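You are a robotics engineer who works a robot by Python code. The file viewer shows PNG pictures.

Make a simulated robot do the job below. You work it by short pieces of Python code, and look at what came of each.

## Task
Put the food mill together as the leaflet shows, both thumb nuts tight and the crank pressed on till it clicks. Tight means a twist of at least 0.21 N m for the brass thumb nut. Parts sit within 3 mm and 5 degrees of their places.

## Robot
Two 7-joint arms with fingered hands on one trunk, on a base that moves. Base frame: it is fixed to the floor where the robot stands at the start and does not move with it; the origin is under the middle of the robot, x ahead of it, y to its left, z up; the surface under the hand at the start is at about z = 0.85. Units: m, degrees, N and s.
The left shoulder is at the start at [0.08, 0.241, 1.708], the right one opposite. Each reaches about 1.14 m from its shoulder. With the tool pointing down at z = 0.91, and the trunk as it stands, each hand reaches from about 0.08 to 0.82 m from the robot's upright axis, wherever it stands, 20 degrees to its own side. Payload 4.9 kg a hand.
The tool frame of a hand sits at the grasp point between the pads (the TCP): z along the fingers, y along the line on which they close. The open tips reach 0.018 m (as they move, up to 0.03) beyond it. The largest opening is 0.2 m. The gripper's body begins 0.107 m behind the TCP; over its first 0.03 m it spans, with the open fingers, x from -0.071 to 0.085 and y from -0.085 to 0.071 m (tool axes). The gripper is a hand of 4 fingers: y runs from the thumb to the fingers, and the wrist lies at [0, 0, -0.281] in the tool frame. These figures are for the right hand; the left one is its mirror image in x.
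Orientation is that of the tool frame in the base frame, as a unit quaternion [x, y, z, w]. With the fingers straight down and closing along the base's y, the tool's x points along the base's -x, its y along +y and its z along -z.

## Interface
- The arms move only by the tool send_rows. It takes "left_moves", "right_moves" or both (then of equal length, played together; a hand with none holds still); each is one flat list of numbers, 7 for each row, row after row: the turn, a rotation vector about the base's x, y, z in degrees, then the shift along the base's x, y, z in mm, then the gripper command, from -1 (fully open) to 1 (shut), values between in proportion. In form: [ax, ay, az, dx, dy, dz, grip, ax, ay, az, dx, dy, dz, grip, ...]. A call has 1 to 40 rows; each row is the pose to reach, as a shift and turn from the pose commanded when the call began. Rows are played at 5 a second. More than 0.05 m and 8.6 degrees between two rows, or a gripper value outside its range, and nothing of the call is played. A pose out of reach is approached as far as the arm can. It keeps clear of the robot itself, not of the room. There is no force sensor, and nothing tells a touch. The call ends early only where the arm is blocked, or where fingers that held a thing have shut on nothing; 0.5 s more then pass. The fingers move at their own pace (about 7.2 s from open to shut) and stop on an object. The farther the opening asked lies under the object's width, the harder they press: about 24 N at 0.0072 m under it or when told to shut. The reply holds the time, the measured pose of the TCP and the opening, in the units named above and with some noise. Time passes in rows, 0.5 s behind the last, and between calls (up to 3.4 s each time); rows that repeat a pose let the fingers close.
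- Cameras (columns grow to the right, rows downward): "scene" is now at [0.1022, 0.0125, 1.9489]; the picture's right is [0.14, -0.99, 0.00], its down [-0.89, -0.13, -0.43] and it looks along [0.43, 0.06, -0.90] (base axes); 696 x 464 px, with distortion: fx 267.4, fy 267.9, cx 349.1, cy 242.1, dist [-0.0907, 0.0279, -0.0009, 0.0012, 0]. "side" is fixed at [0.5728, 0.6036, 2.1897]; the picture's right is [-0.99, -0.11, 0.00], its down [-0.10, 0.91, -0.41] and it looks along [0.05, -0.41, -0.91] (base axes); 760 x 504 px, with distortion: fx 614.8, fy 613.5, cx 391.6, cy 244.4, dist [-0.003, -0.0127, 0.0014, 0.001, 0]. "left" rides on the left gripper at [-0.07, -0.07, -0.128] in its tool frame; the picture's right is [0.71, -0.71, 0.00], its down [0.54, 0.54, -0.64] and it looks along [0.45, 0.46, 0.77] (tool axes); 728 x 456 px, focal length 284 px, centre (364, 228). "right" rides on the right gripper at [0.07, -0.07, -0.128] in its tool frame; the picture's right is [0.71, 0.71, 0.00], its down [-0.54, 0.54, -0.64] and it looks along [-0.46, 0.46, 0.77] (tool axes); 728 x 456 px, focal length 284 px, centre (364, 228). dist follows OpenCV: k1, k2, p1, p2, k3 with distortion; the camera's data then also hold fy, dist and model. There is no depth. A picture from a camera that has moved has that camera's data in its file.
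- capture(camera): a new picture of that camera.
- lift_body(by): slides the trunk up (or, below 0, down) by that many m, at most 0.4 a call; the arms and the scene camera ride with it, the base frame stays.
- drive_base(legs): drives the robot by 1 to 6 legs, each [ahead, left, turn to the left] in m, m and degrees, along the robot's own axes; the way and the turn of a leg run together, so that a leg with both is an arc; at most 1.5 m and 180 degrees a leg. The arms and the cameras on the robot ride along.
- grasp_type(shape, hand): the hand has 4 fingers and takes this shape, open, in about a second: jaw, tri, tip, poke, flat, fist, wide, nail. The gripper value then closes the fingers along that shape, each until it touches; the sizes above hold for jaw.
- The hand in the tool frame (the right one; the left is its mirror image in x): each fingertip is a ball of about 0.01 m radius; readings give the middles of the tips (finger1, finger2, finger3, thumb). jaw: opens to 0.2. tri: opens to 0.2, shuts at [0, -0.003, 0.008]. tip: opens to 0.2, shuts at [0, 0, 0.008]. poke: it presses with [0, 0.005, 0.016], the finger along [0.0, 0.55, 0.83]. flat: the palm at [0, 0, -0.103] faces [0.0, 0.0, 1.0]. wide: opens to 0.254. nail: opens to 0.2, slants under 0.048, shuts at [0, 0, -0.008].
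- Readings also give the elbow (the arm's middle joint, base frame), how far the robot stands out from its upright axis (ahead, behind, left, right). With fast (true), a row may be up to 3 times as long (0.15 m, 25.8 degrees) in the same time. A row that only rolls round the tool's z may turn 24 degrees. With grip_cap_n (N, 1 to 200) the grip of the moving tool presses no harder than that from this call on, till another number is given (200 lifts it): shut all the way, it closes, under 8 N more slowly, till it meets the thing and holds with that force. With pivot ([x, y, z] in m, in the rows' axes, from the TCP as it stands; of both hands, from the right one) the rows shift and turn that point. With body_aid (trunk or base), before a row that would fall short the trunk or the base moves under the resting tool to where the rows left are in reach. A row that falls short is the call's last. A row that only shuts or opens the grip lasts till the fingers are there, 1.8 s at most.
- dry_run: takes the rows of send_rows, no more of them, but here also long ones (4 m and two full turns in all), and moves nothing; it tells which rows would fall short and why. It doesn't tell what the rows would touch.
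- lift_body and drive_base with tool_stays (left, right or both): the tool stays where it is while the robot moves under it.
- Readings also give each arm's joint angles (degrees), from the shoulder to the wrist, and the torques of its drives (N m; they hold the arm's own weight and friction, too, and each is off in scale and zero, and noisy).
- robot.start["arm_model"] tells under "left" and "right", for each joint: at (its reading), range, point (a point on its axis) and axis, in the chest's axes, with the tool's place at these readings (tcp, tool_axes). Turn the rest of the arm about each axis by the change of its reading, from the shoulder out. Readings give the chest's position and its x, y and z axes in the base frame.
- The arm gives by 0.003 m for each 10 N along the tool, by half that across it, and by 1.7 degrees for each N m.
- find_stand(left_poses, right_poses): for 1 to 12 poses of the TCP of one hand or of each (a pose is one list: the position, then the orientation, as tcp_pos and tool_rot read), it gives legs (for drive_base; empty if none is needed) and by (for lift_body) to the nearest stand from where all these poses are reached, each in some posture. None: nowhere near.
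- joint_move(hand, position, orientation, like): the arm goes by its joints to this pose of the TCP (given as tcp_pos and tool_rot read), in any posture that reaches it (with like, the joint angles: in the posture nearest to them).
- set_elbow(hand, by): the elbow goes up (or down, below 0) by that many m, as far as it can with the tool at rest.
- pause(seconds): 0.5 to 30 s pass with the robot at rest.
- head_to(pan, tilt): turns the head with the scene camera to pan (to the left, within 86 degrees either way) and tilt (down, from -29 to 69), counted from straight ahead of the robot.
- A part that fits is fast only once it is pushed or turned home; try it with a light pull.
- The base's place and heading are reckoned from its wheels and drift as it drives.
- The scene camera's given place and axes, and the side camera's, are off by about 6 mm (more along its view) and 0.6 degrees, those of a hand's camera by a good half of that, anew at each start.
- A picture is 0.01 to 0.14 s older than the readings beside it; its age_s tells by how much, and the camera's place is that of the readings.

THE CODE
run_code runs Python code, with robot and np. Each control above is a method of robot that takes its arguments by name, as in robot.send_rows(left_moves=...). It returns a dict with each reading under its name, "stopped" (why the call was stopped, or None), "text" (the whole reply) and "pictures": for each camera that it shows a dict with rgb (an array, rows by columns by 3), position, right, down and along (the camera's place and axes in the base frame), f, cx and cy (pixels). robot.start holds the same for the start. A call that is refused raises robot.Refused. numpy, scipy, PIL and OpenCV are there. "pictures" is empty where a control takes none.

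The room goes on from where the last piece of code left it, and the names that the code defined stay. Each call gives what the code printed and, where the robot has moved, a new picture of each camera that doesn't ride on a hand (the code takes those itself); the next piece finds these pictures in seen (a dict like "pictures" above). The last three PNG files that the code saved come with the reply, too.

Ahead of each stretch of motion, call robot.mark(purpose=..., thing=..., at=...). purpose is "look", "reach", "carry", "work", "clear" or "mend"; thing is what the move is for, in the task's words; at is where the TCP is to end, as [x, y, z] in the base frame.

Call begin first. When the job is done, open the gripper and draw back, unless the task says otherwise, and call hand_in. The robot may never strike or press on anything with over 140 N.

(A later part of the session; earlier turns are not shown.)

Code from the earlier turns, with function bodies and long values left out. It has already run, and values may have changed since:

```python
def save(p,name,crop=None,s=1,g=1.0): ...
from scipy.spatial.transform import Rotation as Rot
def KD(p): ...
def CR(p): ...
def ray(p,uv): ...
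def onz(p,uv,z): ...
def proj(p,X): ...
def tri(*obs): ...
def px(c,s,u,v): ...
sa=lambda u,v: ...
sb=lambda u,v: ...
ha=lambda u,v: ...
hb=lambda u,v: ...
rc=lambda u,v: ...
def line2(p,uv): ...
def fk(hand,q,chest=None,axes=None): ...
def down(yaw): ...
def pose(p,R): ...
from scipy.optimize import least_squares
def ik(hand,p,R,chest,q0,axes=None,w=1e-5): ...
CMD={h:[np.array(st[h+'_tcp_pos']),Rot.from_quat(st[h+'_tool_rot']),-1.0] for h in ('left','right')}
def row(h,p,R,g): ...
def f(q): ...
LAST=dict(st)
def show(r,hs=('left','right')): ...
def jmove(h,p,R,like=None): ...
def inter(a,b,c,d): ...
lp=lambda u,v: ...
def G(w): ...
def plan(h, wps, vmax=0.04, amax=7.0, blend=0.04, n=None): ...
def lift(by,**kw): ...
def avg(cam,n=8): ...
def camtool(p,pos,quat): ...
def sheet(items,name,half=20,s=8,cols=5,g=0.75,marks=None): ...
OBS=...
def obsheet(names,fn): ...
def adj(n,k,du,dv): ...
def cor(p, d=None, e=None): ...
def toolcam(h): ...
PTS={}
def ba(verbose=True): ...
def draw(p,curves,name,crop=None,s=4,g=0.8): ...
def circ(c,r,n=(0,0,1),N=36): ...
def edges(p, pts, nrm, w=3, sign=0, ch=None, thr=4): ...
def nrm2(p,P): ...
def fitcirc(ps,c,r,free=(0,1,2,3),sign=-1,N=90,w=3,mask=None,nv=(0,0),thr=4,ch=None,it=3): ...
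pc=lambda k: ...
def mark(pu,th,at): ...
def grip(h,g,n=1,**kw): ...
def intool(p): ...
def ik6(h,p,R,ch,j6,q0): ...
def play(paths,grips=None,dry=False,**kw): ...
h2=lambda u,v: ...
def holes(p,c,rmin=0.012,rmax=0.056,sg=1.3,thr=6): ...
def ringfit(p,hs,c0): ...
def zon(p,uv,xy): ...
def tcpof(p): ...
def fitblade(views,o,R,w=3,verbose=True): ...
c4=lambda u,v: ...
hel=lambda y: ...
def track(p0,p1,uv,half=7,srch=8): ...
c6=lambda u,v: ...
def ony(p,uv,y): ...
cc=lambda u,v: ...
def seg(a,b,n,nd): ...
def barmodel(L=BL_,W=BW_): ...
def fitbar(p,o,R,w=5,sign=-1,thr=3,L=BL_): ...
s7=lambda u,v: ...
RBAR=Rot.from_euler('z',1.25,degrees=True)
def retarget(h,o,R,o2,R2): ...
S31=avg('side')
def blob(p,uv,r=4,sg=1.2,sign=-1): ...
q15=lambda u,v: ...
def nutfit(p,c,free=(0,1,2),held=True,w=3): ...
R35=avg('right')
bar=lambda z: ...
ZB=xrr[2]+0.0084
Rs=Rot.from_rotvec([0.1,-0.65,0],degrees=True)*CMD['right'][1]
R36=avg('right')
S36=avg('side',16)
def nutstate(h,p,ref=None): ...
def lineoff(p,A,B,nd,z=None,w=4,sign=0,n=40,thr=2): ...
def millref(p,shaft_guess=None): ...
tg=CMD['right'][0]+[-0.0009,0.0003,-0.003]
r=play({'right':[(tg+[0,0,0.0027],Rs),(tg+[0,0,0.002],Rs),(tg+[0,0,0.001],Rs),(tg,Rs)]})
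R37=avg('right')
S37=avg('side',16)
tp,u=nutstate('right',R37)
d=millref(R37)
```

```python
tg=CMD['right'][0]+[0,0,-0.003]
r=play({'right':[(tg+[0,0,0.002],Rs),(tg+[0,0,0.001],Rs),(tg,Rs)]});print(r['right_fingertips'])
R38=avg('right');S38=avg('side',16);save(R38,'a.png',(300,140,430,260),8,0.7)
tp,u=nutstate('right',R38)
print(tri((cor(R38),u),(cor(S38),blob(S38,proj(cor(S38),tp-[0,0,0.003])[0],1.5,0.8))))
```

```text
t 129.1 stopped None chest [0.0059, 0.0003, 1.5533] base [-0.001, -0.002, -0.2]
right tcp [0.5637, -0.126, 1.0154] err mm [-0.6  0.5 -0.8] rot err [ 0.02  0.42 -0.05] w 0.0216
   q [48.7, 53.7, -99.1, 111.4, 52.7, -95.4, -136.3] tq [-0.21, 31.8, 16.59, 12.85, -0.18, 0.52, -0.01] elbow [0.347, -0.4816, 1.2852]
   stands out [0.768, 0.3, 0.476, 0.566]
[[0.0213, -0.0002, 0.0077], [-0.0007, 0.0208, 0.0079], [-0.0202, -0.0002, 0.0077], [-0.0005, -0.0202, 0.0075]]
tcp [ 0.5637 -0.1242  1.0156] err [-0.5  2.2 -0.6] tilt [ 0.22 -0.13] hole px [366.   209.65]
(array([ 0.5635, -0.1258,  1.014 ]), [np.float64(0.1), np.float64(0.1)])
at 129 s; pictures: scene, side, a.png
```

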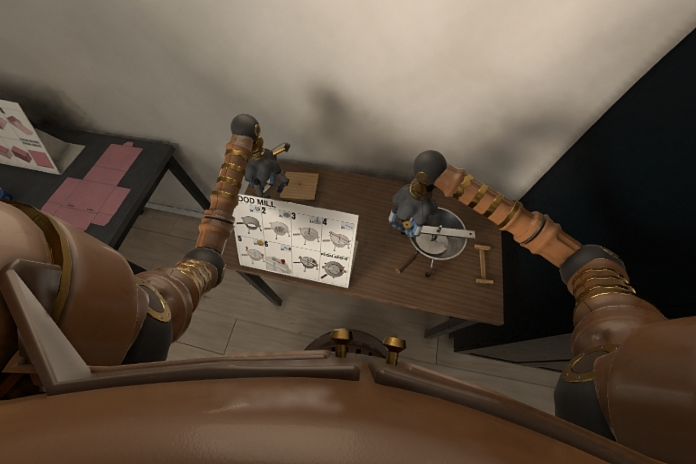

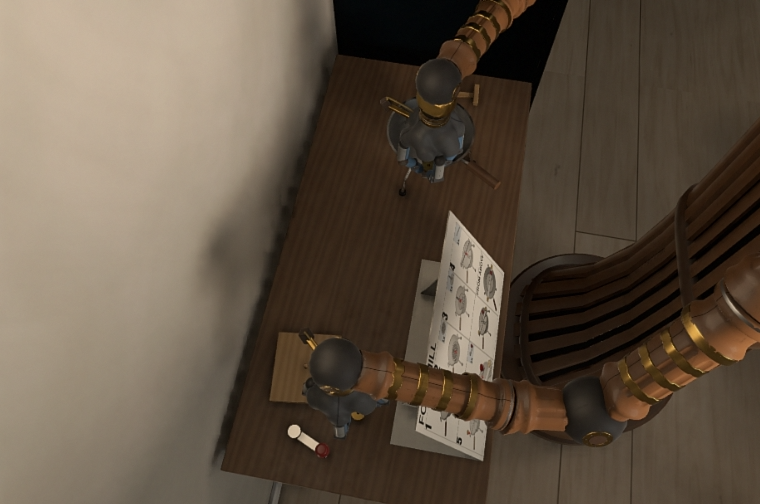

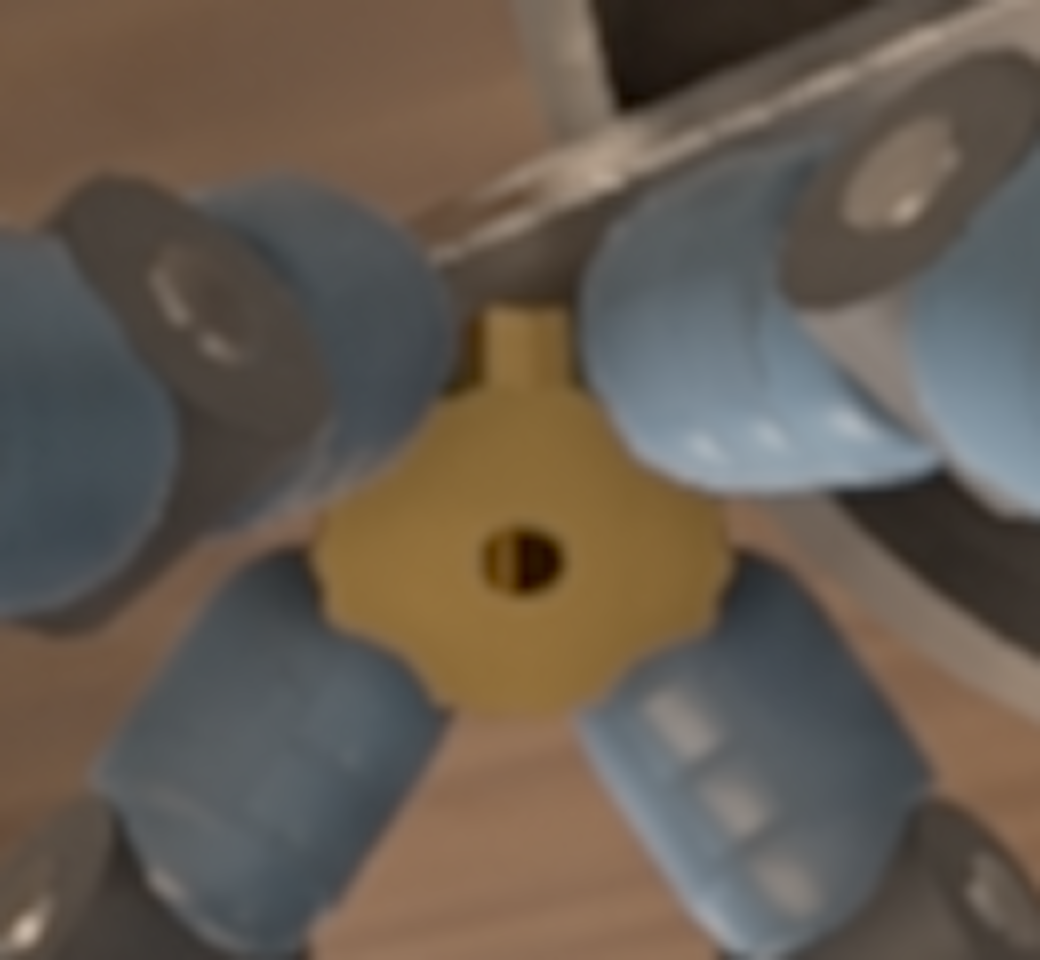

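```python
tg=CMD['right'][0]+[0.0003,-0.0002,-0.0025]
r=play({'right':[(tg+[0,0,0.0016],Rs),(tg+[0,0,0.0008],Rs),(tg,Rs)]});print(r['right_fingertips'])
R39=avg('right');S39=avg('side',16);save(R39,'a.png',(300,140,430,260),8,0.7)
tp,u=nutstate('right',R39)
print(tri((cor(R39),u),(cor(S39),blob(S39,proj(cor(S39),tp-[0,0,0.003])[0],1.5,0.8))))
for S in (S36,S37,S38,S39): print(np.round(blob(S,proj(cor(S),[0.5645,-0.126,1.016])[0],2,0.8),2))
```

```text
t 130.0 stopped None chest [0.0056, -0.0, 1.5537] base [-0.001, -0.002, -0.2]
right tcp [0.564, -0.126, 1.0151] err mm [-0.6  0.7  1.4] rot err [-0.07  0.49 -0.05] w 0.022
   q [48.6, 53.7, -99.1, 111.2, 52.7, -95.3, -136.5] tq [-0.83, 31.17, 15.7, 10.27, -0.7, 0.8, -0.09] elbow [0.3451, -0.4837, 1.2836]
   stands out [0.768, 0.3, 0.476, 0.566]
[[0.0213, -0.0002, 0.0077], [-0.0007, 0.0208, 0.0079], [-0.0202, -0.0002, 0.0077], [-0.0004, -0.0193, 0.0075]]
tcp [ 0.5639 -0.1242  1.0151] err [-0.6  2.5  1.4] tilt [ 0.19 -0.13] hole px [365.65 209.95]
(array([ 0.5637, -0.1257,  1.014 ]), [np.float64(0.3), np.float64(0.3)])
[427.56 162.97]
[428.36 164.17]
[428.66 164.87]
[428.66 164.82]
at 130 s; pictures: scene, side, a.png
```

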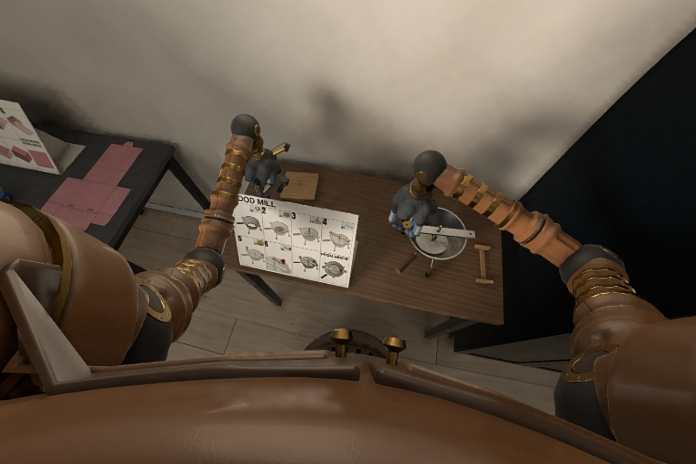

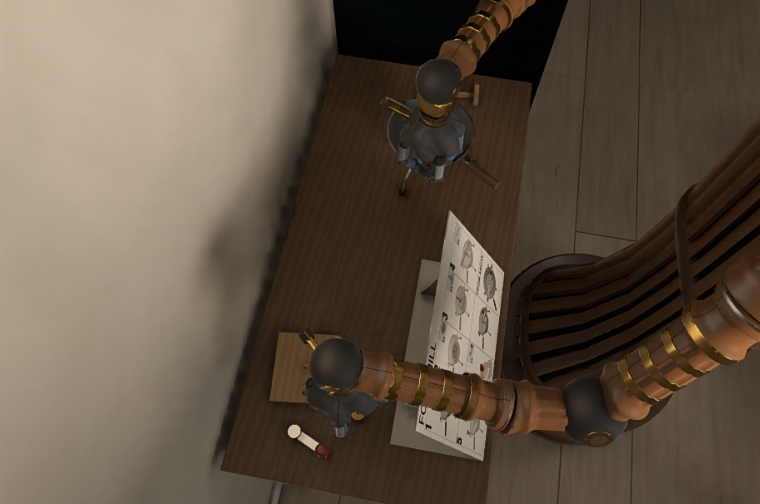

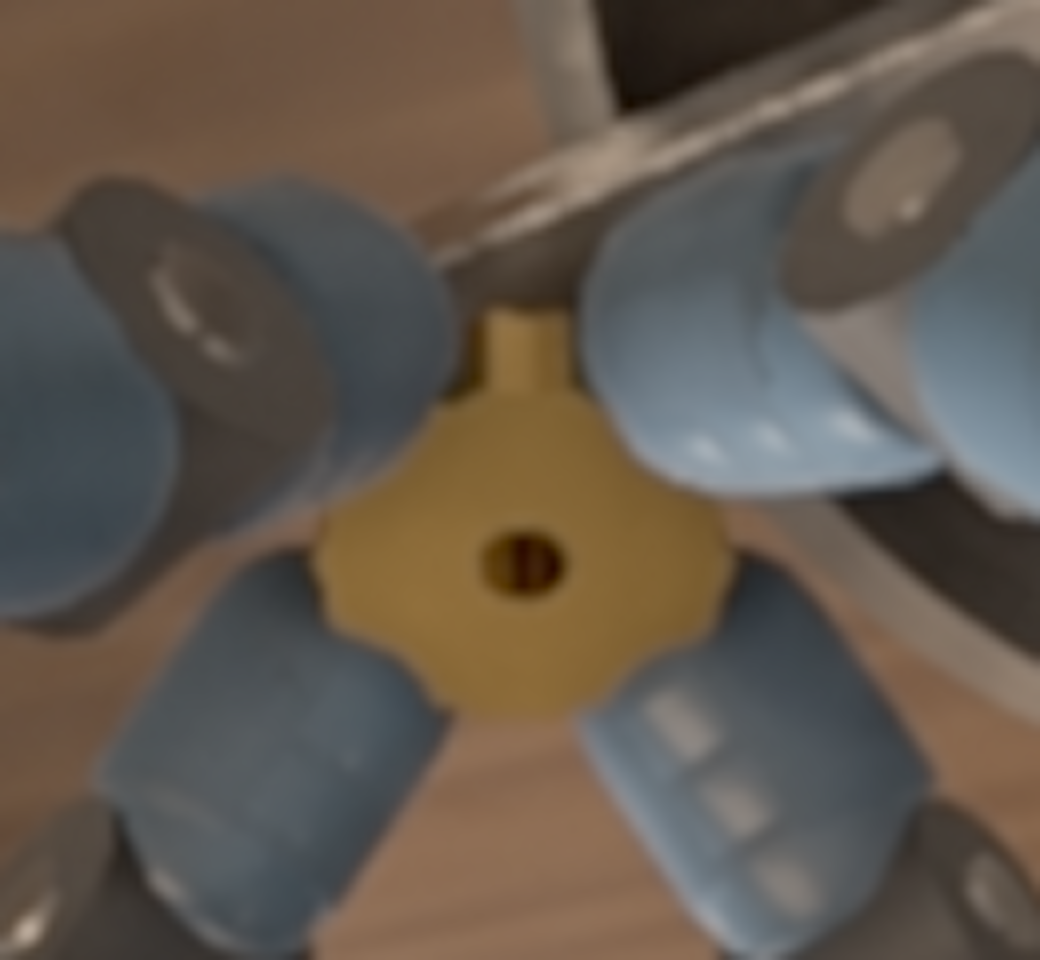

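```python
def roll(h,deg,step=18,dp=(0,0,0),g=None,**kw):
    n=max(1,int(np.ceil(abs(deg)/step)));p0,R0_=CMD[h][0].copy(),CMD[h][1]
    u=np.linspace(0,1,n+1)[1:]
    if n>=5:
        w=np.ones(n+1);w[0]=w[-1]=0.5;u=np.cumsum(w)/w.sum()
    return play({h:[(p0+np.array(dp)*x,R0_*Rot.from_euler('z',deg*x,degrees=True)) for x in u]},None if g is None else {h:g},**kw)
def millmoved(S):
    print('   mill px shift: handle',np.subtract(track(S31,S,(496,184),6,6),(496,184)).round(1),'foot',np.subtract(track(S31,S,(402,191),6,6),(402,191)).round(1))
mark('work','thumb nut',CMD['right'][0])
r=roll('right',135,15);print(r['right_fingertips'])
R40=avg('right',4);S40=avg('side',12);save(R40,'a.png',None,1.5);save(R40,'b.png',(300,140,430,260),6,0.7)
tp,u=nutstate('right',R40);millmoved(S40);print(np.round(blob(S40,(428.6,164.9),2,0.8),2))
```

```text
t 132.4 stopped None chest [0.0049, -0.0007, 1.5535] base [-0.001, -0.002, -0.2]
right tcp [0.5642, -0.1262, 1.0143] err mm [-0.4  0.5  0.6] rot err [ 0.17 -0.23  0.4 ] w 0.0228
   q [50.8, 43.2, -92.6, 111.8, 44.2, -103.2, -9.1] tq [-1.13, 26.59, 13.61, 12.26, -0.92, 1.17, -0.03] elbow [0.3084, -0.4509, 1.2262]
   stands out [0.768, 0.3, 0.476, 0.538]
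[[0.0213, -0.0002, 0.0077], [-0.0002, 0.02, 0.0085], [-0.0202, -0.0002, 0.0077], [-0.0001, -0.0204, 0.0086]]
tcp [ 0.5645 -0.1257  1.015 ] err [-0.1  0.9  1.3] tilt [0.75 0.28] hole px [363.8  209.85]
   mill px shift: handle [-0.3  0.2] foot [-0.1 -0.1]
[428.35 164.8 ]
at 132 s; pictures: scene, side, a.png, b.png
```

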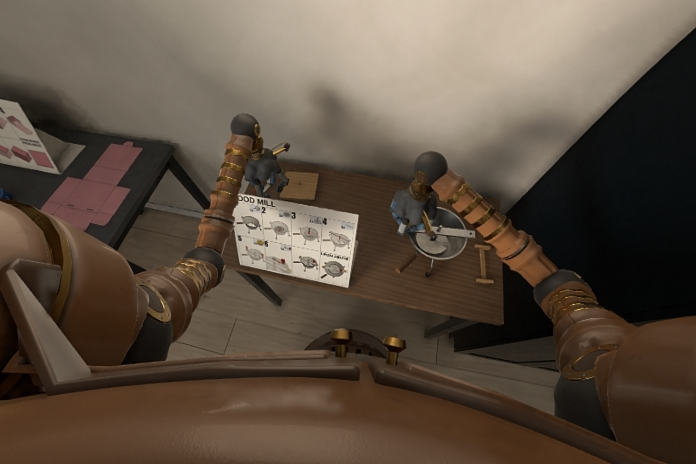

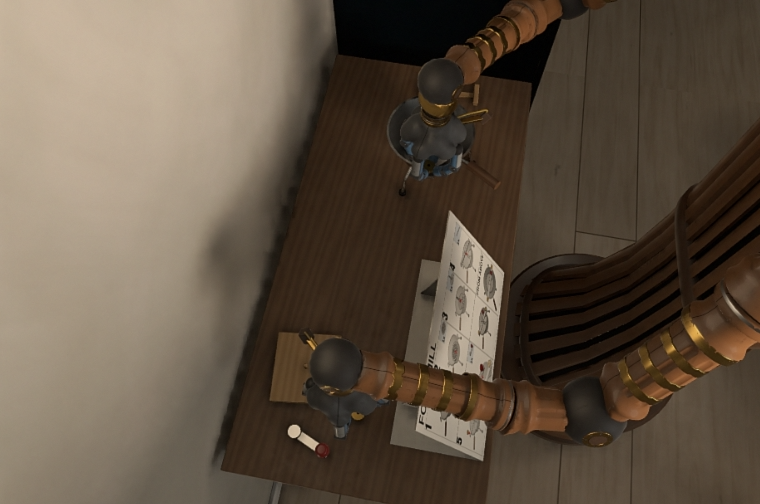

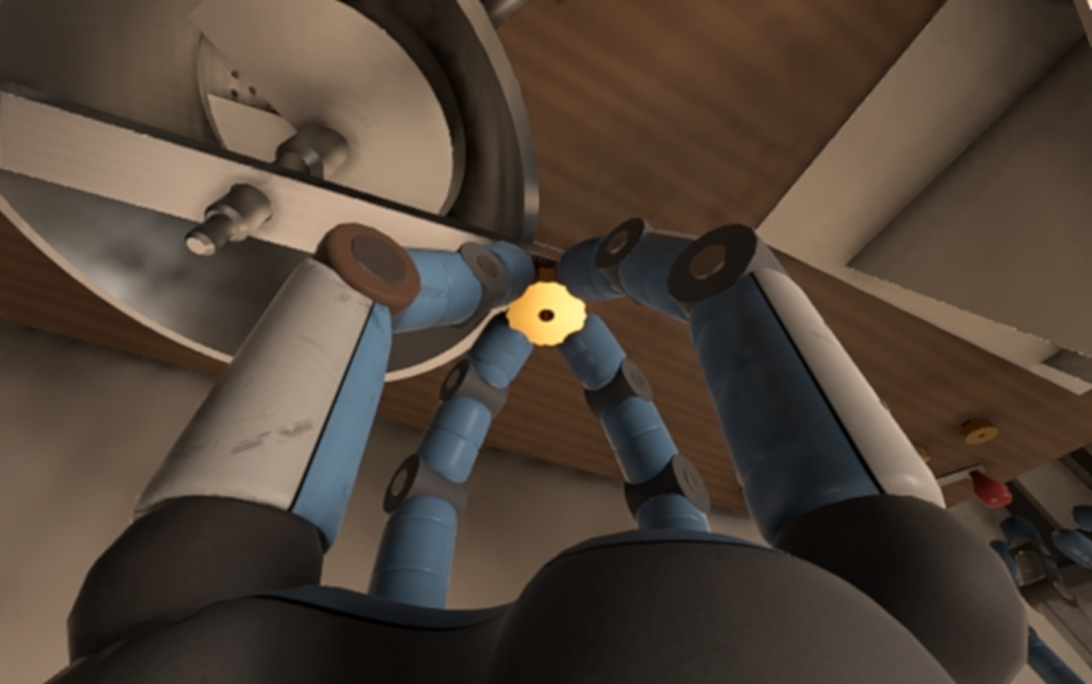

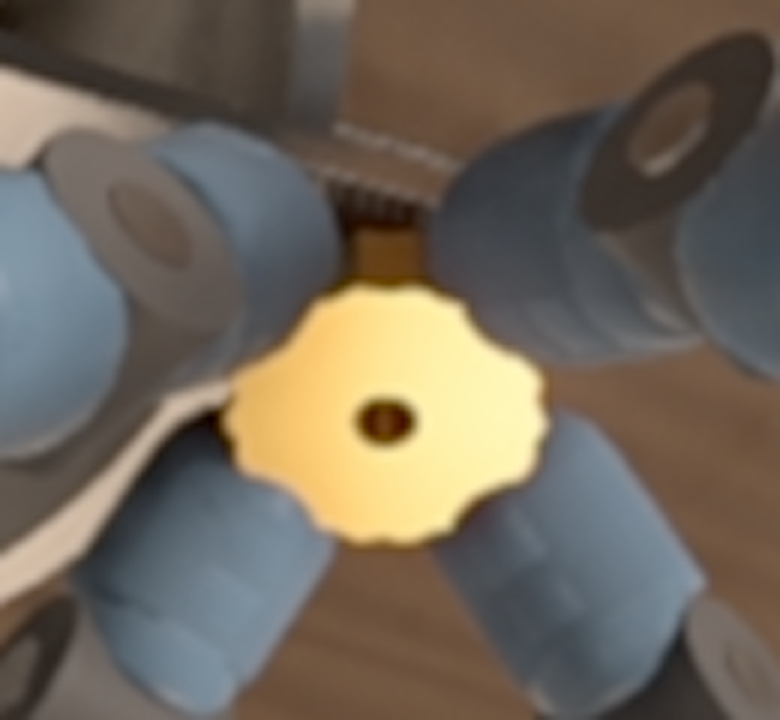

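```python
TQ0={'right':np.array([0.08,0.09,-0.06]),'left':np.array([0.03,-0.12,0.26])}
def sideforce(h):
    q=np.array(LAST[h+'_joint angles']);J=[]
    for i in (4,5):
        q2=q.copy();q2[i]+=0.01;J.append((fk(h,q2)[0]-fk(h,q)[0])[:2]/np.radians(0.01))
    t=np.array(LAST[h+'_joint torques'][4:])-TQ0[h];F=np.linalg.solve(np.array(J),t[:2]);print('   hand pushes with',F.round(1),'N; twist',t[2].round(2));return F
F=sideforce('right')
dp=np.r_[-F*0.00025,-0.0003]
r=play({'right':[(CMD['right'][0]+dp*k,Rot.from_rotvec([-0.15*k,0.4*k,0],degrees=True)*CMD['right'][1]*Rot.from_euler('z',8*2*k,degrees=True)) for k in (0.5,1)]+[(CMD['right'][0]+dp,Rot.from_rotvec([-0.15,0.4,0],degrees=True)*CMD['right'][1]*Rot.from_euler('z',a,degrees=True)) for a in list(np.arange(32,150,16.5))+[156]]})
F=sideforce('right');print(r['right_fingertips'])
R41=avg('right',4);S41=avg('side',12);save(R41,'a.png',None,1.5);save(R41,'b.png',(300,140,430,260),6,0.7)
tp,u=nutstate('right',R41);millmoved(S41);print(np.round(blob(S41,(428.6,164.9),2,0.8),2))
```

```text
hand pushes with [5.2 1.2] N; twist 0.03
t 135.0 stopped None chest [0.0051, 0.0014, 1.555] base [-0.001, -0.002, -0.2]
right tcp [0.5629, -0.1256, 1.0152] err mm [-0.4  1.4  1.8] rot err [-0.29  0.14 -0.15] w 0.0205
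   q [50.1, 42.1, -91.3, 111.3, 43.5, -104.8, 146.4] tq [1.65, 27.18, 13.43, 12.39, -0.16, -0.01, -0.02] elbow [0.3058, -0.4434, 1.224]
   stands out [0.768, 0.3, 0.477, 0.531]
   hand pushes with [ 0.5 -0.8] N; twist 0.04
[[0.0213, -0.0002, 0.0077], [0.0003, 0.0212, 0.0077], [-0.0202, -0.0002, 0.0077], [-0.0001, -0.0204, 0.0086]]
tcp [ 0.5636 -0.1256  1.0169] err [0.3 1.4 3.5] tilt [ 0.07 -0.24] hole px [365.05 209.4 ]
   mill px shift: handle [-0.3  0.2] foot [0. 0.]
[426.6 164.1]
at 135 s; pictures: scene, side, a.png, b.png
```

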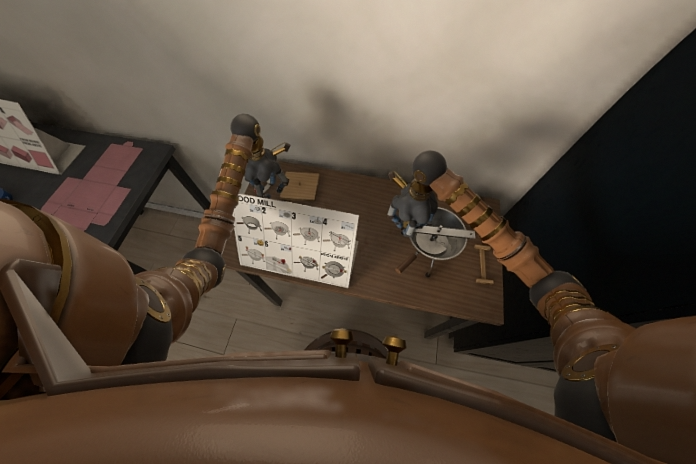

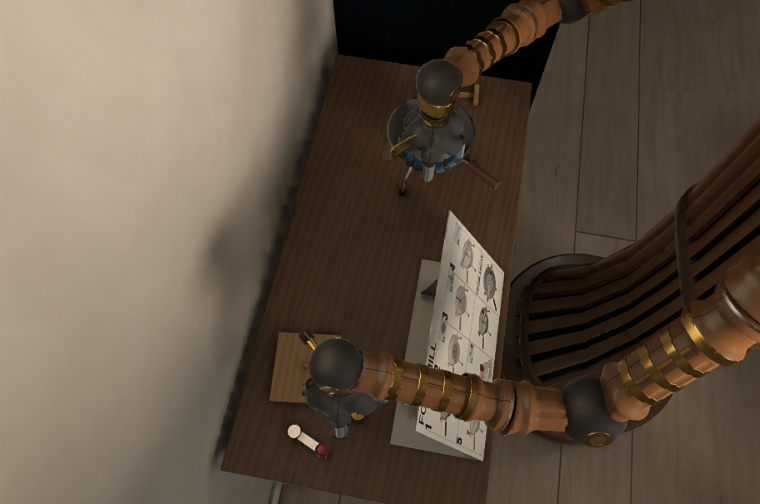

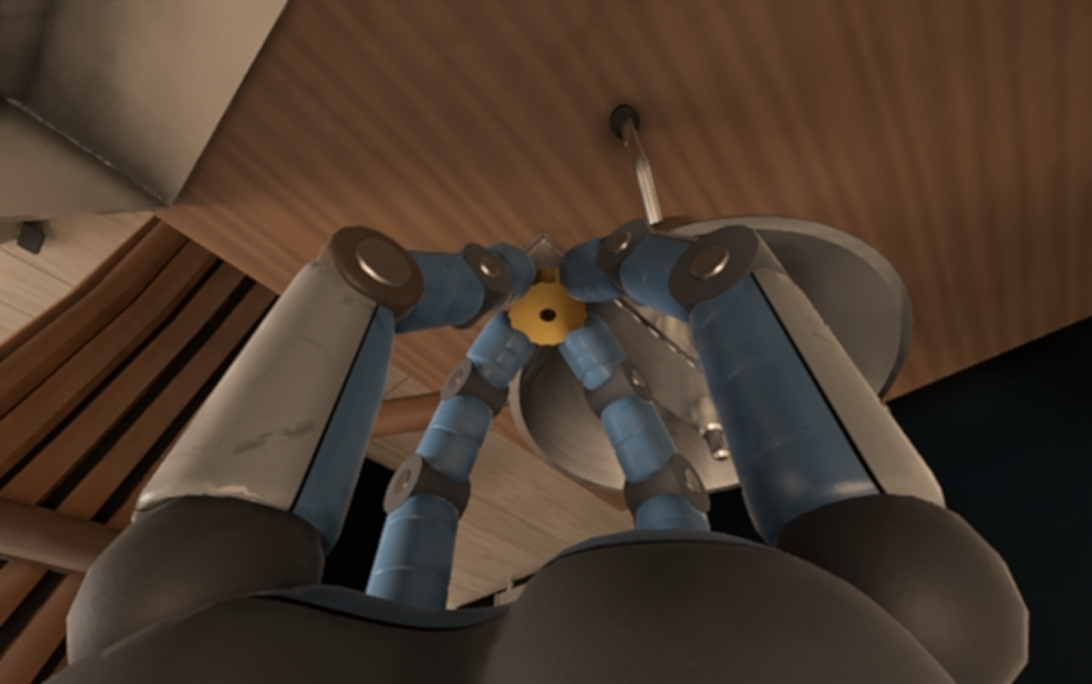

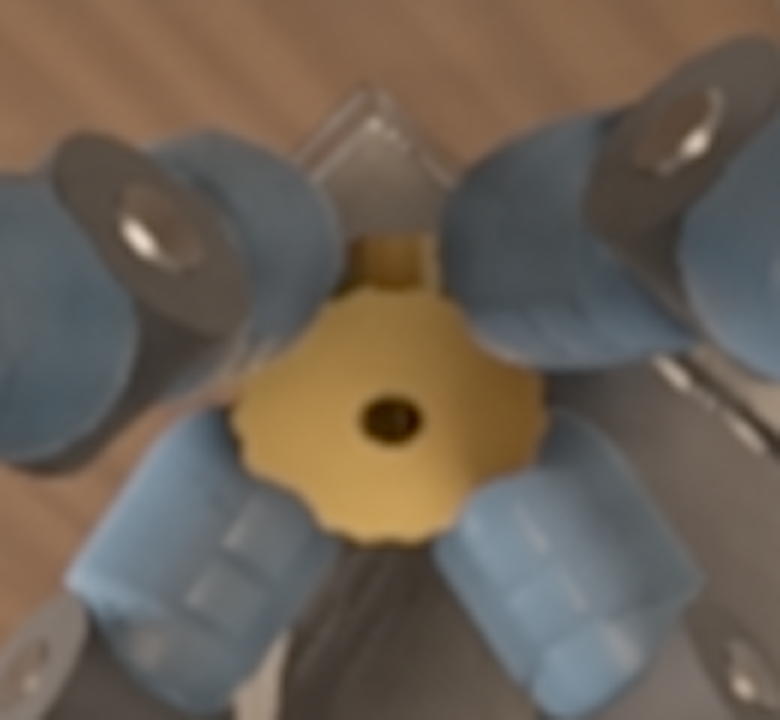

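```python
p0=CMD['right'][0]+[0.0003,0,0.0016]
r=play({'right':[(p0,CMD['right'][1])]*2},{'right':[1,G(0.040)]},quiet=True);print(r['right_fingertips'],r['right_joint torques'])
R42a=avg('right',4)
r=roll('right',-300,23.5)
R42=avg('right');S42=avg('side',12);save(R42,'b.png',(300,140,430,260),8,0.7);save(R42a,'a.png',(300,140,430,260),8,0.7)
tp,u=nutstate('right',R42a);tp,u=nutstate('right',R42);print(np.round(blob(S42,(428.6,164.9),2,0.8),2))
def nutz(p,xy):
    q=cor(p);u=blob(q,proj(q,[*xy,1.012])[0],6,2.5);return zon(q,u,xy)
for P_ in (R38,R39,R40,R41,R42a,R42): print(nutz(P_,(0.5638,-0.1256)))
```

```text
[[0.0302, 0.0, 0.0083], [-0.0001, 0.0295, 0.0099], [-0.03, 0.0002, 0.0096], [0.0003, -0.0291, 0.0083]] [0.81, 26.87, 13.41, 14.78, 0.13, 0.16, -0.09]
t 139.7 stopped None chest [0.0075, 0.0008, 1.5522] base [-0.001, -0.002, -0.2]
right tcp [0.5653, -0.1251, 1.016] err mm [1.7 1.9 1. ] rot err [-0.19  0.52  0.58] w 0.0383
   q [33.7, 89.6, -124.7, 111.2, 75.4, -58.3, -127.7] tq [1.25, 40.84, 16.18, 3.16, 0.16, 0.1, -0.03] elbow [0.472, -0.4594, 1.5256]
   stands out [0.768, 0.3, 0.477, 0.547]
tcp [ 0.5635 -0.1237  1.0142] err [-0.1  3.2 -0.8] tilt [ 0.14 -0.39] hole px [365.3 210.5]
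tcp [ 0.5644 -0.1253  1.0171] err [0.9 1.7 2.1] tilt [-0.32 -0.19] hole px [365.7 209.9]
[428.35 164.8 ]
[ 0.5637 -0.1258  1.0142]
[ 0.5639 -0.1255  1.0138]
[ 0.5639 -0.1258  1.0138]
[ 0.5643 -0.1261  1.0145]
[ 0.5634 -0.1252  1.0113]
[ 0.5636 -0.1264  1.0145]
at 140 s; pictures: scene, side, b.png, a.png
```

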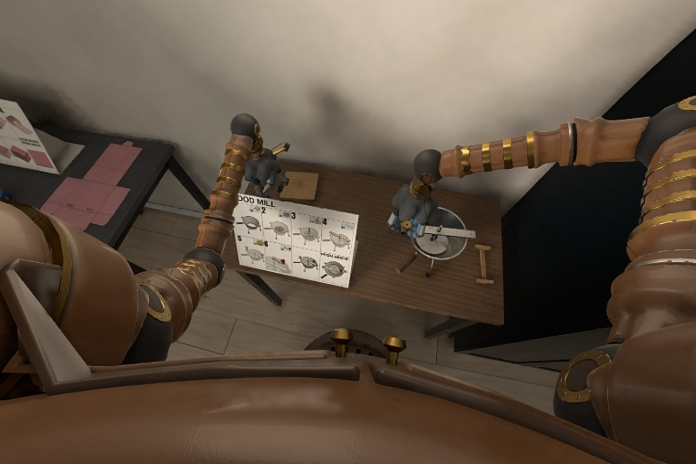

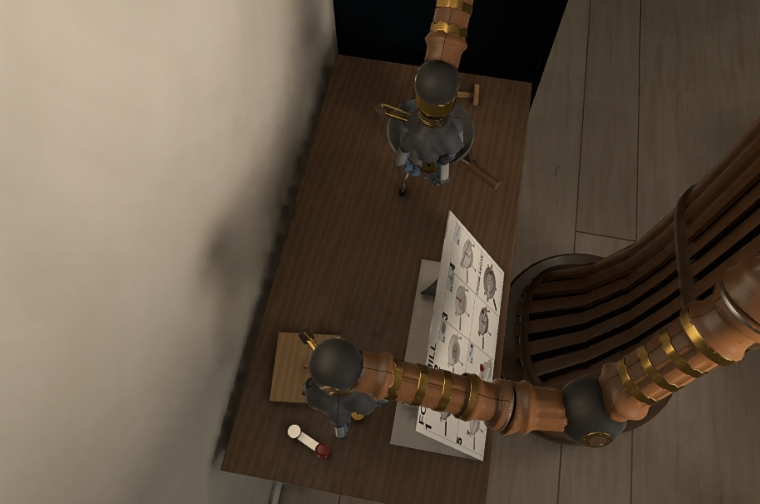

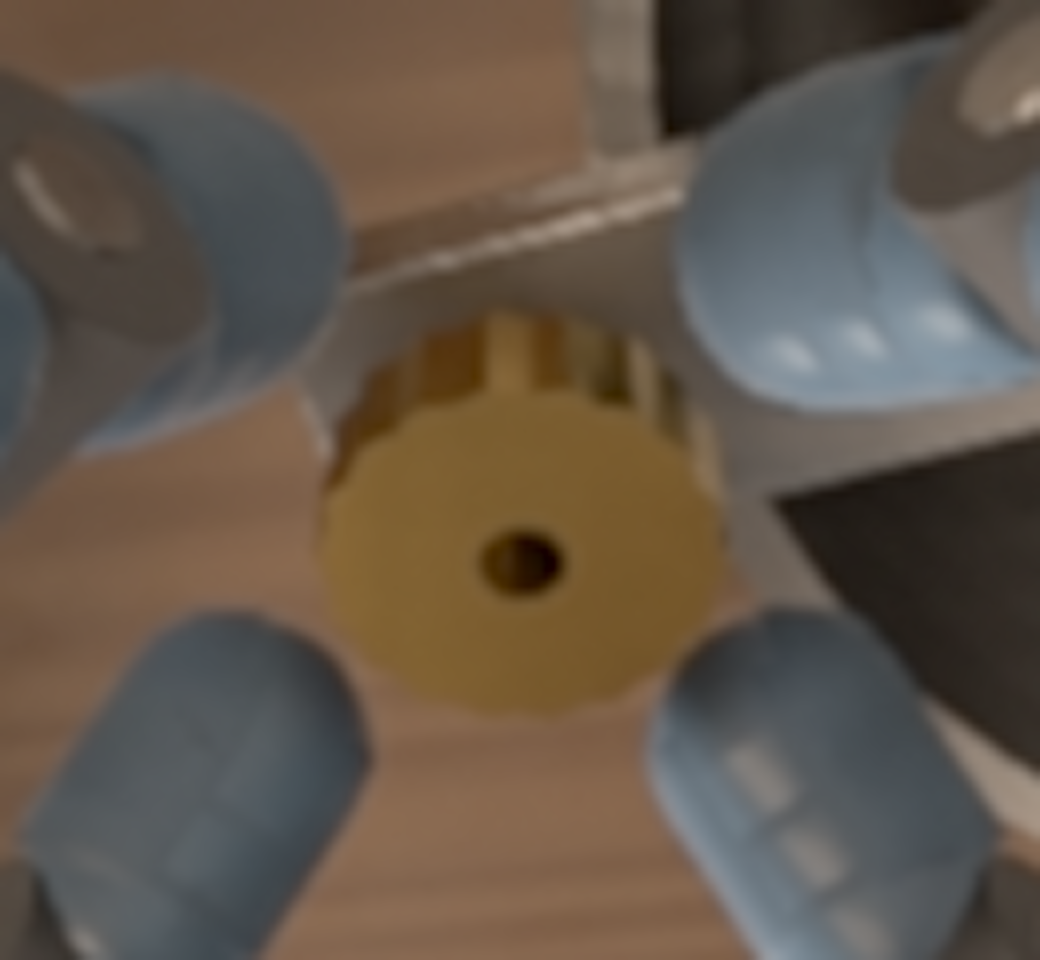

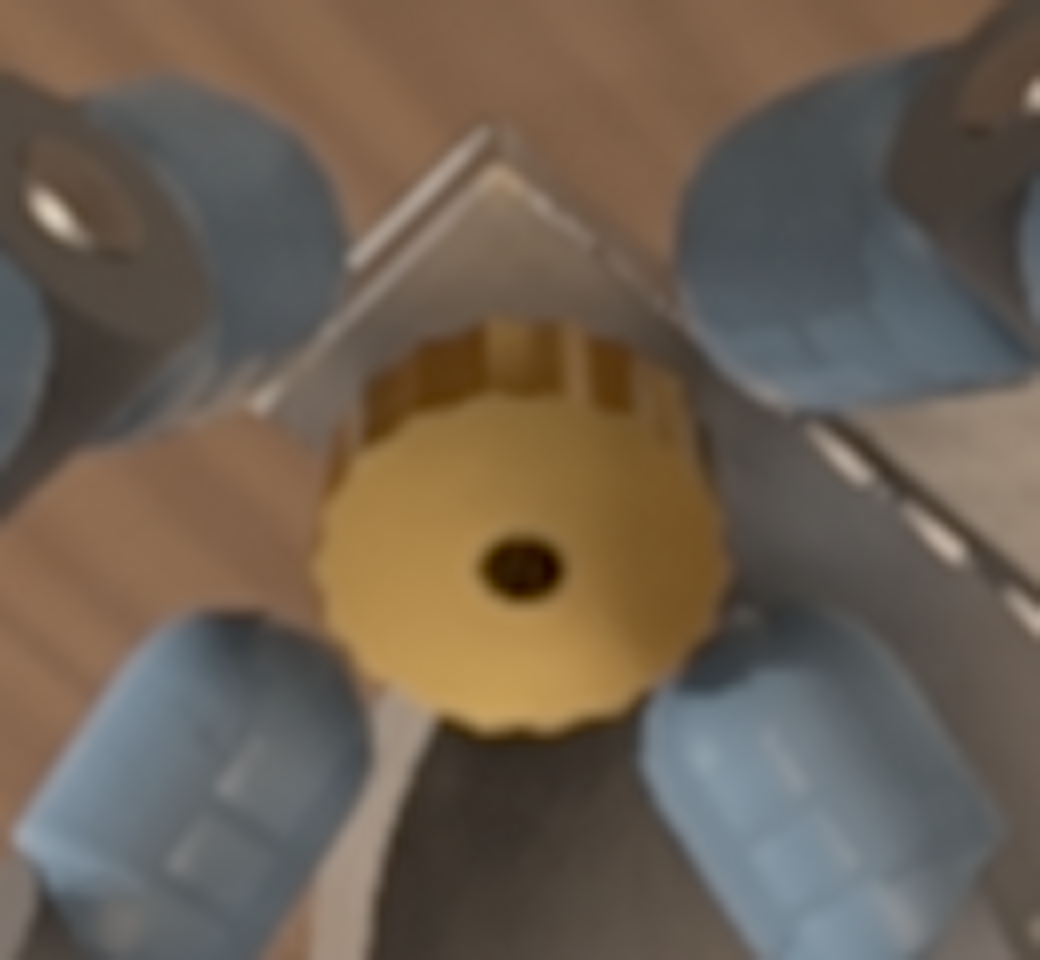

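```python
def millpose(p,verbose=False):
    # translation-only camera correction from rim, bar edges and shaft top
    q=cor(p);C=np.array([0.5668,-0.2378,0]);d=np.zeros(3)
    rim=circ([0.5668,-0.2378,0.9857],0.1037,N=180)
    L=[np.linspace(C+RBAR.apply([s*0.0141+0.0006,-0.10,0.9937]),C+RBAR.apply([s*0.0141+0.0006,0.10,0.9937]),60) for s in(-1,1)]
    far=0 if q['position'][0]>0.567 else 1
    for it in range(3):
        E=[];n=nrm2(q,rim+d);uv,ok=edges(q,rim+d,n,3,-1);E.append((rim,uv,ok,n))
        P=L[far];a=proj(q,P+d);t=a[-1]-a[0];m=np.tile(np.array([t[1],-t[0]])/np.linalg.norm(t),(60,1));uv,ok=edges(q,P+d,m,3,0);E.append((P,uv,ok,m))
        s=least_squares(lambda d:np.concatenate([((proj(q,P+d)-uv)*n).sum(1)[ok] for P,uv,ok,n in E]+[d/0.0008*0.3]),d,loss='cauchy',f_scale=0.3,x_scale=1e-3);d=s.x
    q=dict(q);q['position']=q['position']-d
    return q,d
for k,P_ in (('38',R38),('39',R39),('40',R40),('41',R41),('42a',R42a),('42',R42)):
    q,d=millpose(P_)
    u=blob(q,proj(q,[0.5638,-0.1256,1.013])[0],6,2.5);x=fitcirc([q],onz(q,u,1.013),0.003,free=(0,1),sign=1,N=24,w=2.5,ch=[.5,.5,0]);u=proj(q,x[:3])[0]
    print(k,(1000*d).round(1),zon(q,u,(0.5641,-0.1256)))
```

```text
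circ [ 0.5635 -0.1246  1.013   0.003   0.      0.    ] n [24] mad 0.09
38 [-0.8  0.1 -0.7] [ 0.5644 -0.125   1.0144]
  circ [ 0.5634 -0.1246  1.013   0.003   0.      0.    ] n [24] mad 0.09
39 [-0.6  0.1 -0.9] [ 0.5644 -0.125   1.0145]
  circ [ 0.5646 -0.1252  1.013   0.003   0.      0.    ] n [24] mad 0.2
40 [ 0.9  0.1 -1.5] [ 0.564  -0.1254  1.0138]
  circ [ 0.564  -0.1251  1.013   0.003   0.      0.    ] n [24] mad 0.09
41 [-0.4 -1.5  0.7] [ 0.5638 -0.1253  1.0126]
  circ [ 0.5635 -0.1257  1.013   0.003   0.      0.    ] n [24] mad 0.08
42a [-0.6  0.5 -2. ] [ 0.5639 -0.1254  1.0136]
  circ [ 0.564  -0.1251  1.013   0.003   0.      0.    ] n [24] mad 0.0
42 [-0.7 -0.6  1. ] [ 0.5642 -0.1251  1.0132]
at 140 s; pictures: none, as the robot has not moved
```

```python
def nuth(P_,xy):
    q,d=millpose(P_)
    u=blob(q,proj(q,[*xy,1.012])[0],6,2.5);x=fitcirc([q],onz(q,u,1.012),0.003,free=(0,1),sign=1,N=24,w=2.5,ch=[.5,.5,0]);u=proj(q,x[:3])[0]
    X=zon(q,u,xy);print('   nut top',X,'px',u.round(2),'true tcp',tcpof(P_)[0]-d);return X
SLxy=(0.5641,-0.1254)
p0=CMD['right'][0]+[-0.0003,-0.0003,-0.0006]
r=play({'right':[(p0,CMD['right'][1])]*2},{'right':[1,1]},quiet=True);print(r['right_width'],r['right_fingertips']);sideforce('right')
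r=roll('right',280,18,dp=(0,0,-0.0011));F=sideforce('right')
R43=avg('right',6);S43=avg('side',8);save(R43,'b.png',(300,140,430,260),6,0.7);nuth(R43,SLxy);millmoved(S43)
```

```text
0.0202 [[0.021, 0.0003, 0.0074], [-0.0001, 0.0202, 0.0089], [-0.0206, -0.0004, 0.0088], [0.0001, -0.0214, 0.0101]]
   hand pushes with [ 0.1 -0.3] N; twist 0.0
t 144.9 stopped None chest [0.0067, 0.0009, 1.5512] base [-0.001, -0.002, -0.2]
right tcp [0.5646, -0.1252, 1.0136] err mm [1.3 2.1 0.3] rot err [-0.42  0.29 -0.25] w 0.02
   q [49.5, 46.9, -94.6, 111.2, 47.5, -101.4, 130.3] tq [0.75, 29.94, 14.74, 13.96, 0.09, 0.28, -0.03] elbow [0.324, -0.4594, 1.244]
   stands out [0.768, 0.3, 0.476, 0.548]
   hand pushes with [0.3 0.6] N; twist 0.03
  circ [ 0.5601 -0.1266  1.012   0.003   0.      0.    ] n [24] mad 0.1
   nut top [ 0.5613 -0.1241  1.0157] px [363.53 210.28] true tcp [ 0.56   -0.1268  1.0134]
   mill px shift: handle [-0.2  0.2] foot [-0.1 -0.1]
at 145 s; pictures: scene, side, b.png
```

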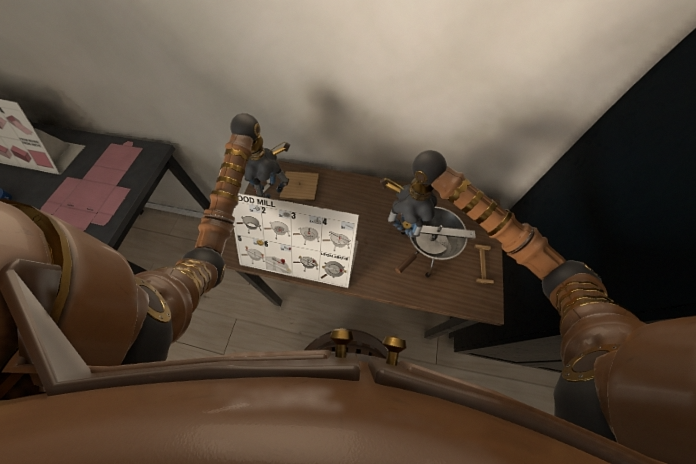

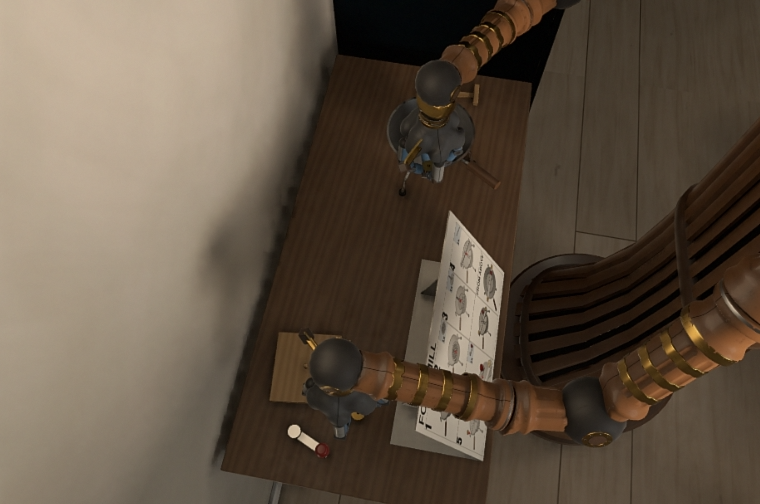

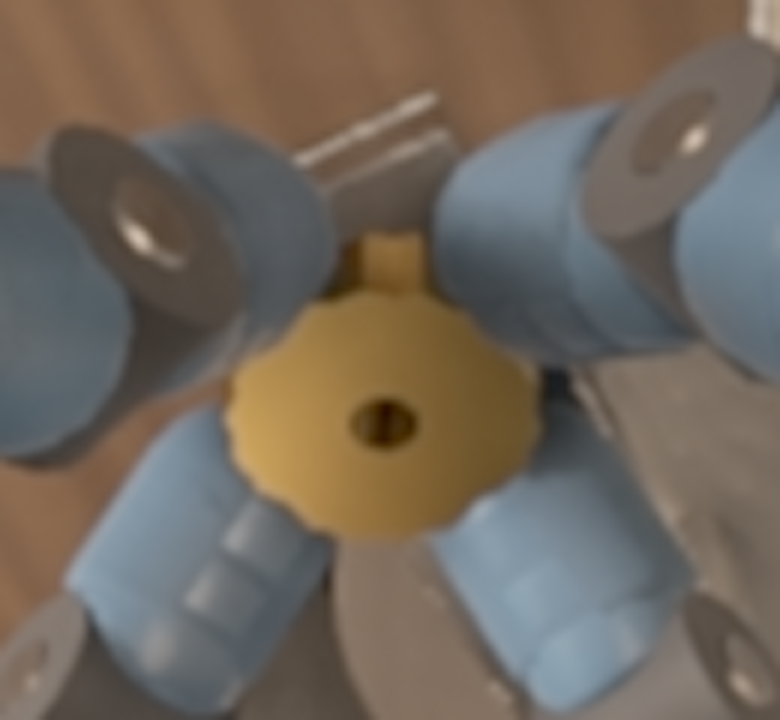

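```python
r=play({'right':[(CMD['right'][0],CMD['right'][1])]},{'right':G(0.040)},quiet=True);print(r['right_fingertips'],r['right_joint torques'])
r=roll('right',-280,18)
R44=avg('right');S44=avg('side',12);save(R44,'b.png',(300,140,430,260),8,0.7);nuth(R44,SLxy);print(np.round(blob(S44,(428.6,164.9),2,0.8),2),r['right_fingertips'])
```

```text
[[0.0306, -0.0003, 0.0072], [-0.0002, 0.0303, 0.009], [-0.0295, 0.0006, 0.0078], [-0.0005, -0.0304, 0.0086]] [0.26, 28.92, 14.45, 13.31, 0.18, 0.13, -0.08]
t 149.9 stopped None chest [0.0067, 0.0002, 1.553] base [-0.001, -0.002, -0.2]
right tcp [0.563, -0.1257, 1.0139] err mm [-0.3  1.6  0.6] rot err [0.01 0.41 0.33] w 0.0406
   q [33.7, 89.5, -125.0, 111.3, 75.0, -57.9, -127.2] tq [0.61, 40.66, 15.94, 3.12, 0.17, 0.16, -0.05] elbow [0.4702, -0.4633, 1.5261]
   stands out [0.768, 0.3, 0.477, 0.547]
  circ [ 0.5633 -0.1246  1.012   0.003   0.      0.    ] n [24] mad 0.08
   nut top [ 0.5642 -0.1249  1.0134] px [364.73 209.75] true tcp [ 0.5638 -0.124   1.0146]
[428.75 165.15] [[0.0306, -0.0003, 0.0072], [-0.0001, 0.0292, 0.0079], [-0.0295, 0.0006, 0.0078], [-0.0005, -0.0304, 0.0086]]
at 150 s; pictures: scene, side, b.png
```

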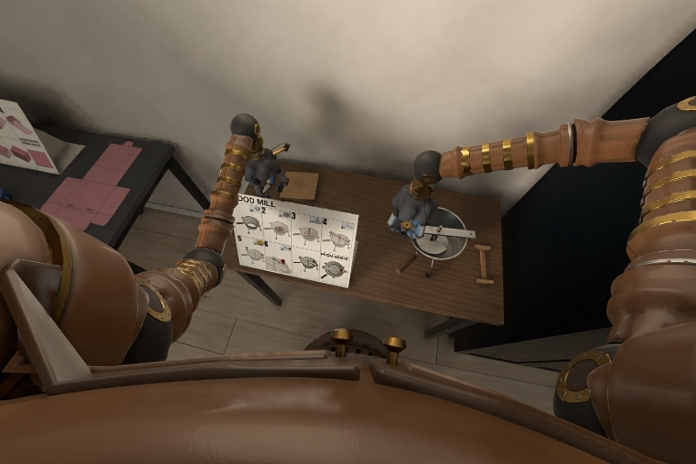

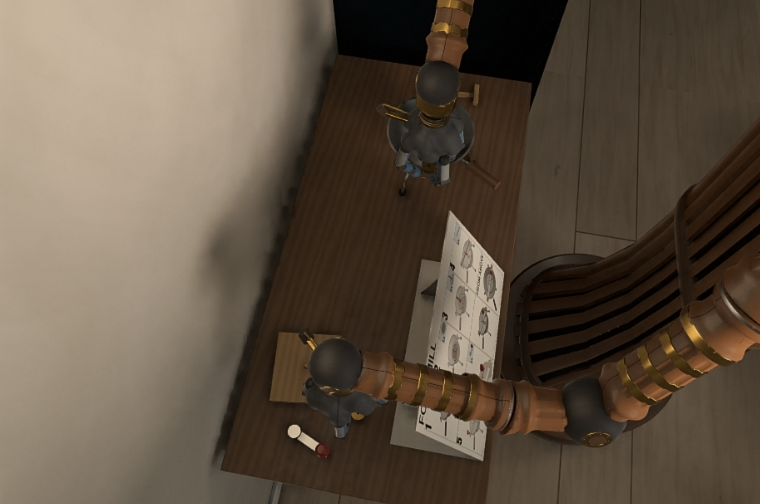

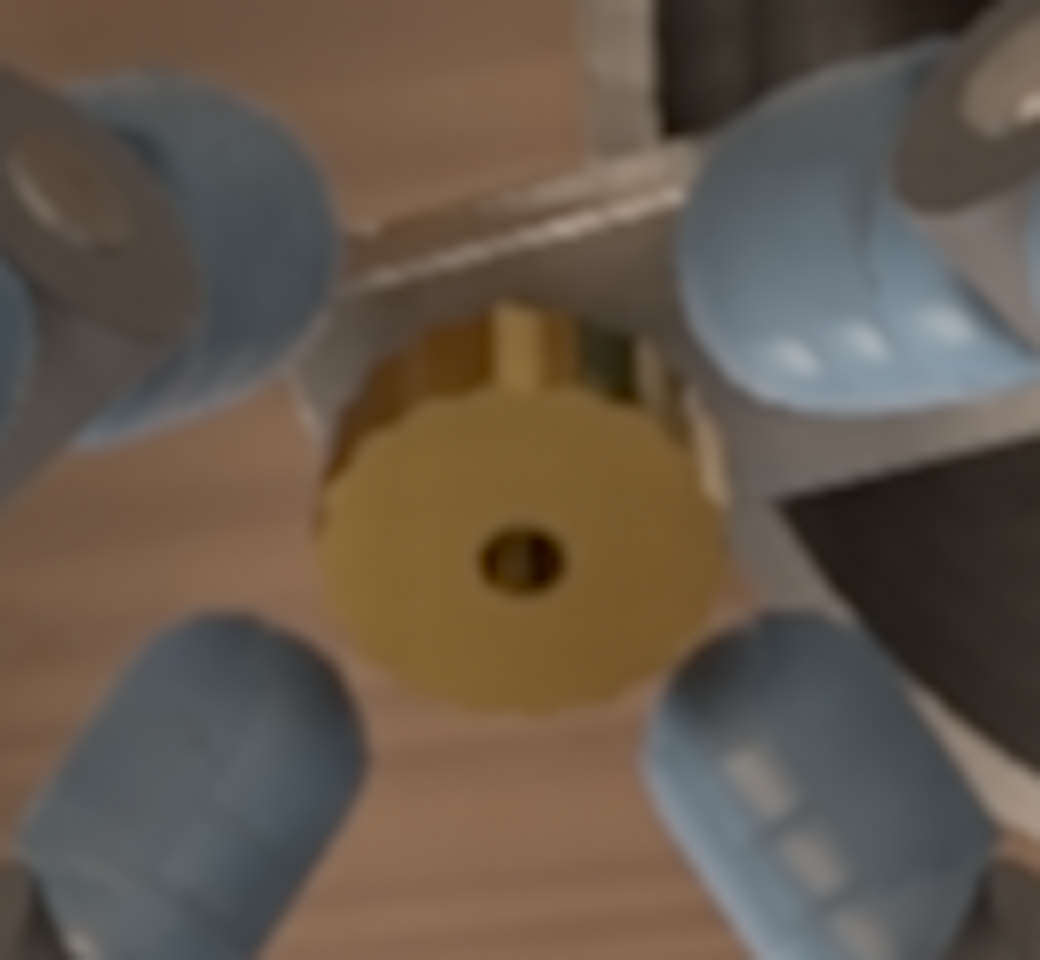

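```python
def relnut(p0,p1,refs,hole=(365,210)):
    dn=np.subtract(track(p0,p1,hole,9,4),hole);dr=np.array([np.subtract(track(p0,p1,u,6,4),u) for u in refs]);print('   nut px',dn.round(2),'refs',dr.round(2).tolist())
relnut(R42,R44,[(378,162),(400,202)])
def stroke(h,deg,dz,dxy=(0,0),step=18):
    p0=CMD[h][0]+[*dxy,0]
    r=play({h:[(p0,CMD[h][1])]*(1 if not np.any(dxy) else 2)},{h:1},quiet=True);print('closed',r[h+'_width'],r[h+'_joint torques']);sideforce(h)
    r=roll(h,deg,step,dp=(0,0,dz));F=sideforce(h);print('   tips',r[h+'_fingertips']);millmoved(avg('side',6));return r
def back(h,deg):
    r=play({h:[(CMD[h][0],CMD[h][1])]},{h:G(0.040)},quiet=True);print('opened',r[h+'_fingertips'],r[h+'_joint torques'])
    return roll(h,-deg,21)
r=stroke('right',295,-0.0006)
```

```text
nut px [-0.09 -0.36] refs [[0.36, -0.18], [0.55, 0.36]]
closed 0.022 [0.64, 41.13, 16.26, 4.25, 0.1, 0.16, -0.02]
   hand pushes with [-0.   0.3] N; twist 0.04
t 155.4 stopped None chest [0.0055, 0.0005, 1.5545] base [-0.001, -0.002, -0.2]
right tcp [0.5634, -0.1259, 1.0122] err mm [ 0.1  1.4 -0.5] rot err [-0.31  0.58  0.01] w 0.0224
   q [49.8, 44.2, -93.0, 110.8, 45.5, -103.1, 143.0] tq [-0.21, 29.11, 14.23, 14.89, -0.08, 0.28, -0.07] elbow [0.3141, -0.4535, 1.2324]
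   stands out [0.768, 0.3, 0.477, 0.538]
   hand pushes with [0.9 0.2] N; twist -0.01
   tips [[0.0206, 0.0, 0.008], [0.0004, 0.0206, 0.0075], [-0.02, 0.0001, 0.0091], [-0.0001, -0.0197, 0.0082]]
   mill px shift: handle [-0.4  0.3] foot [-0.1  0. ]
at 155 s; pictures: scene, side
```

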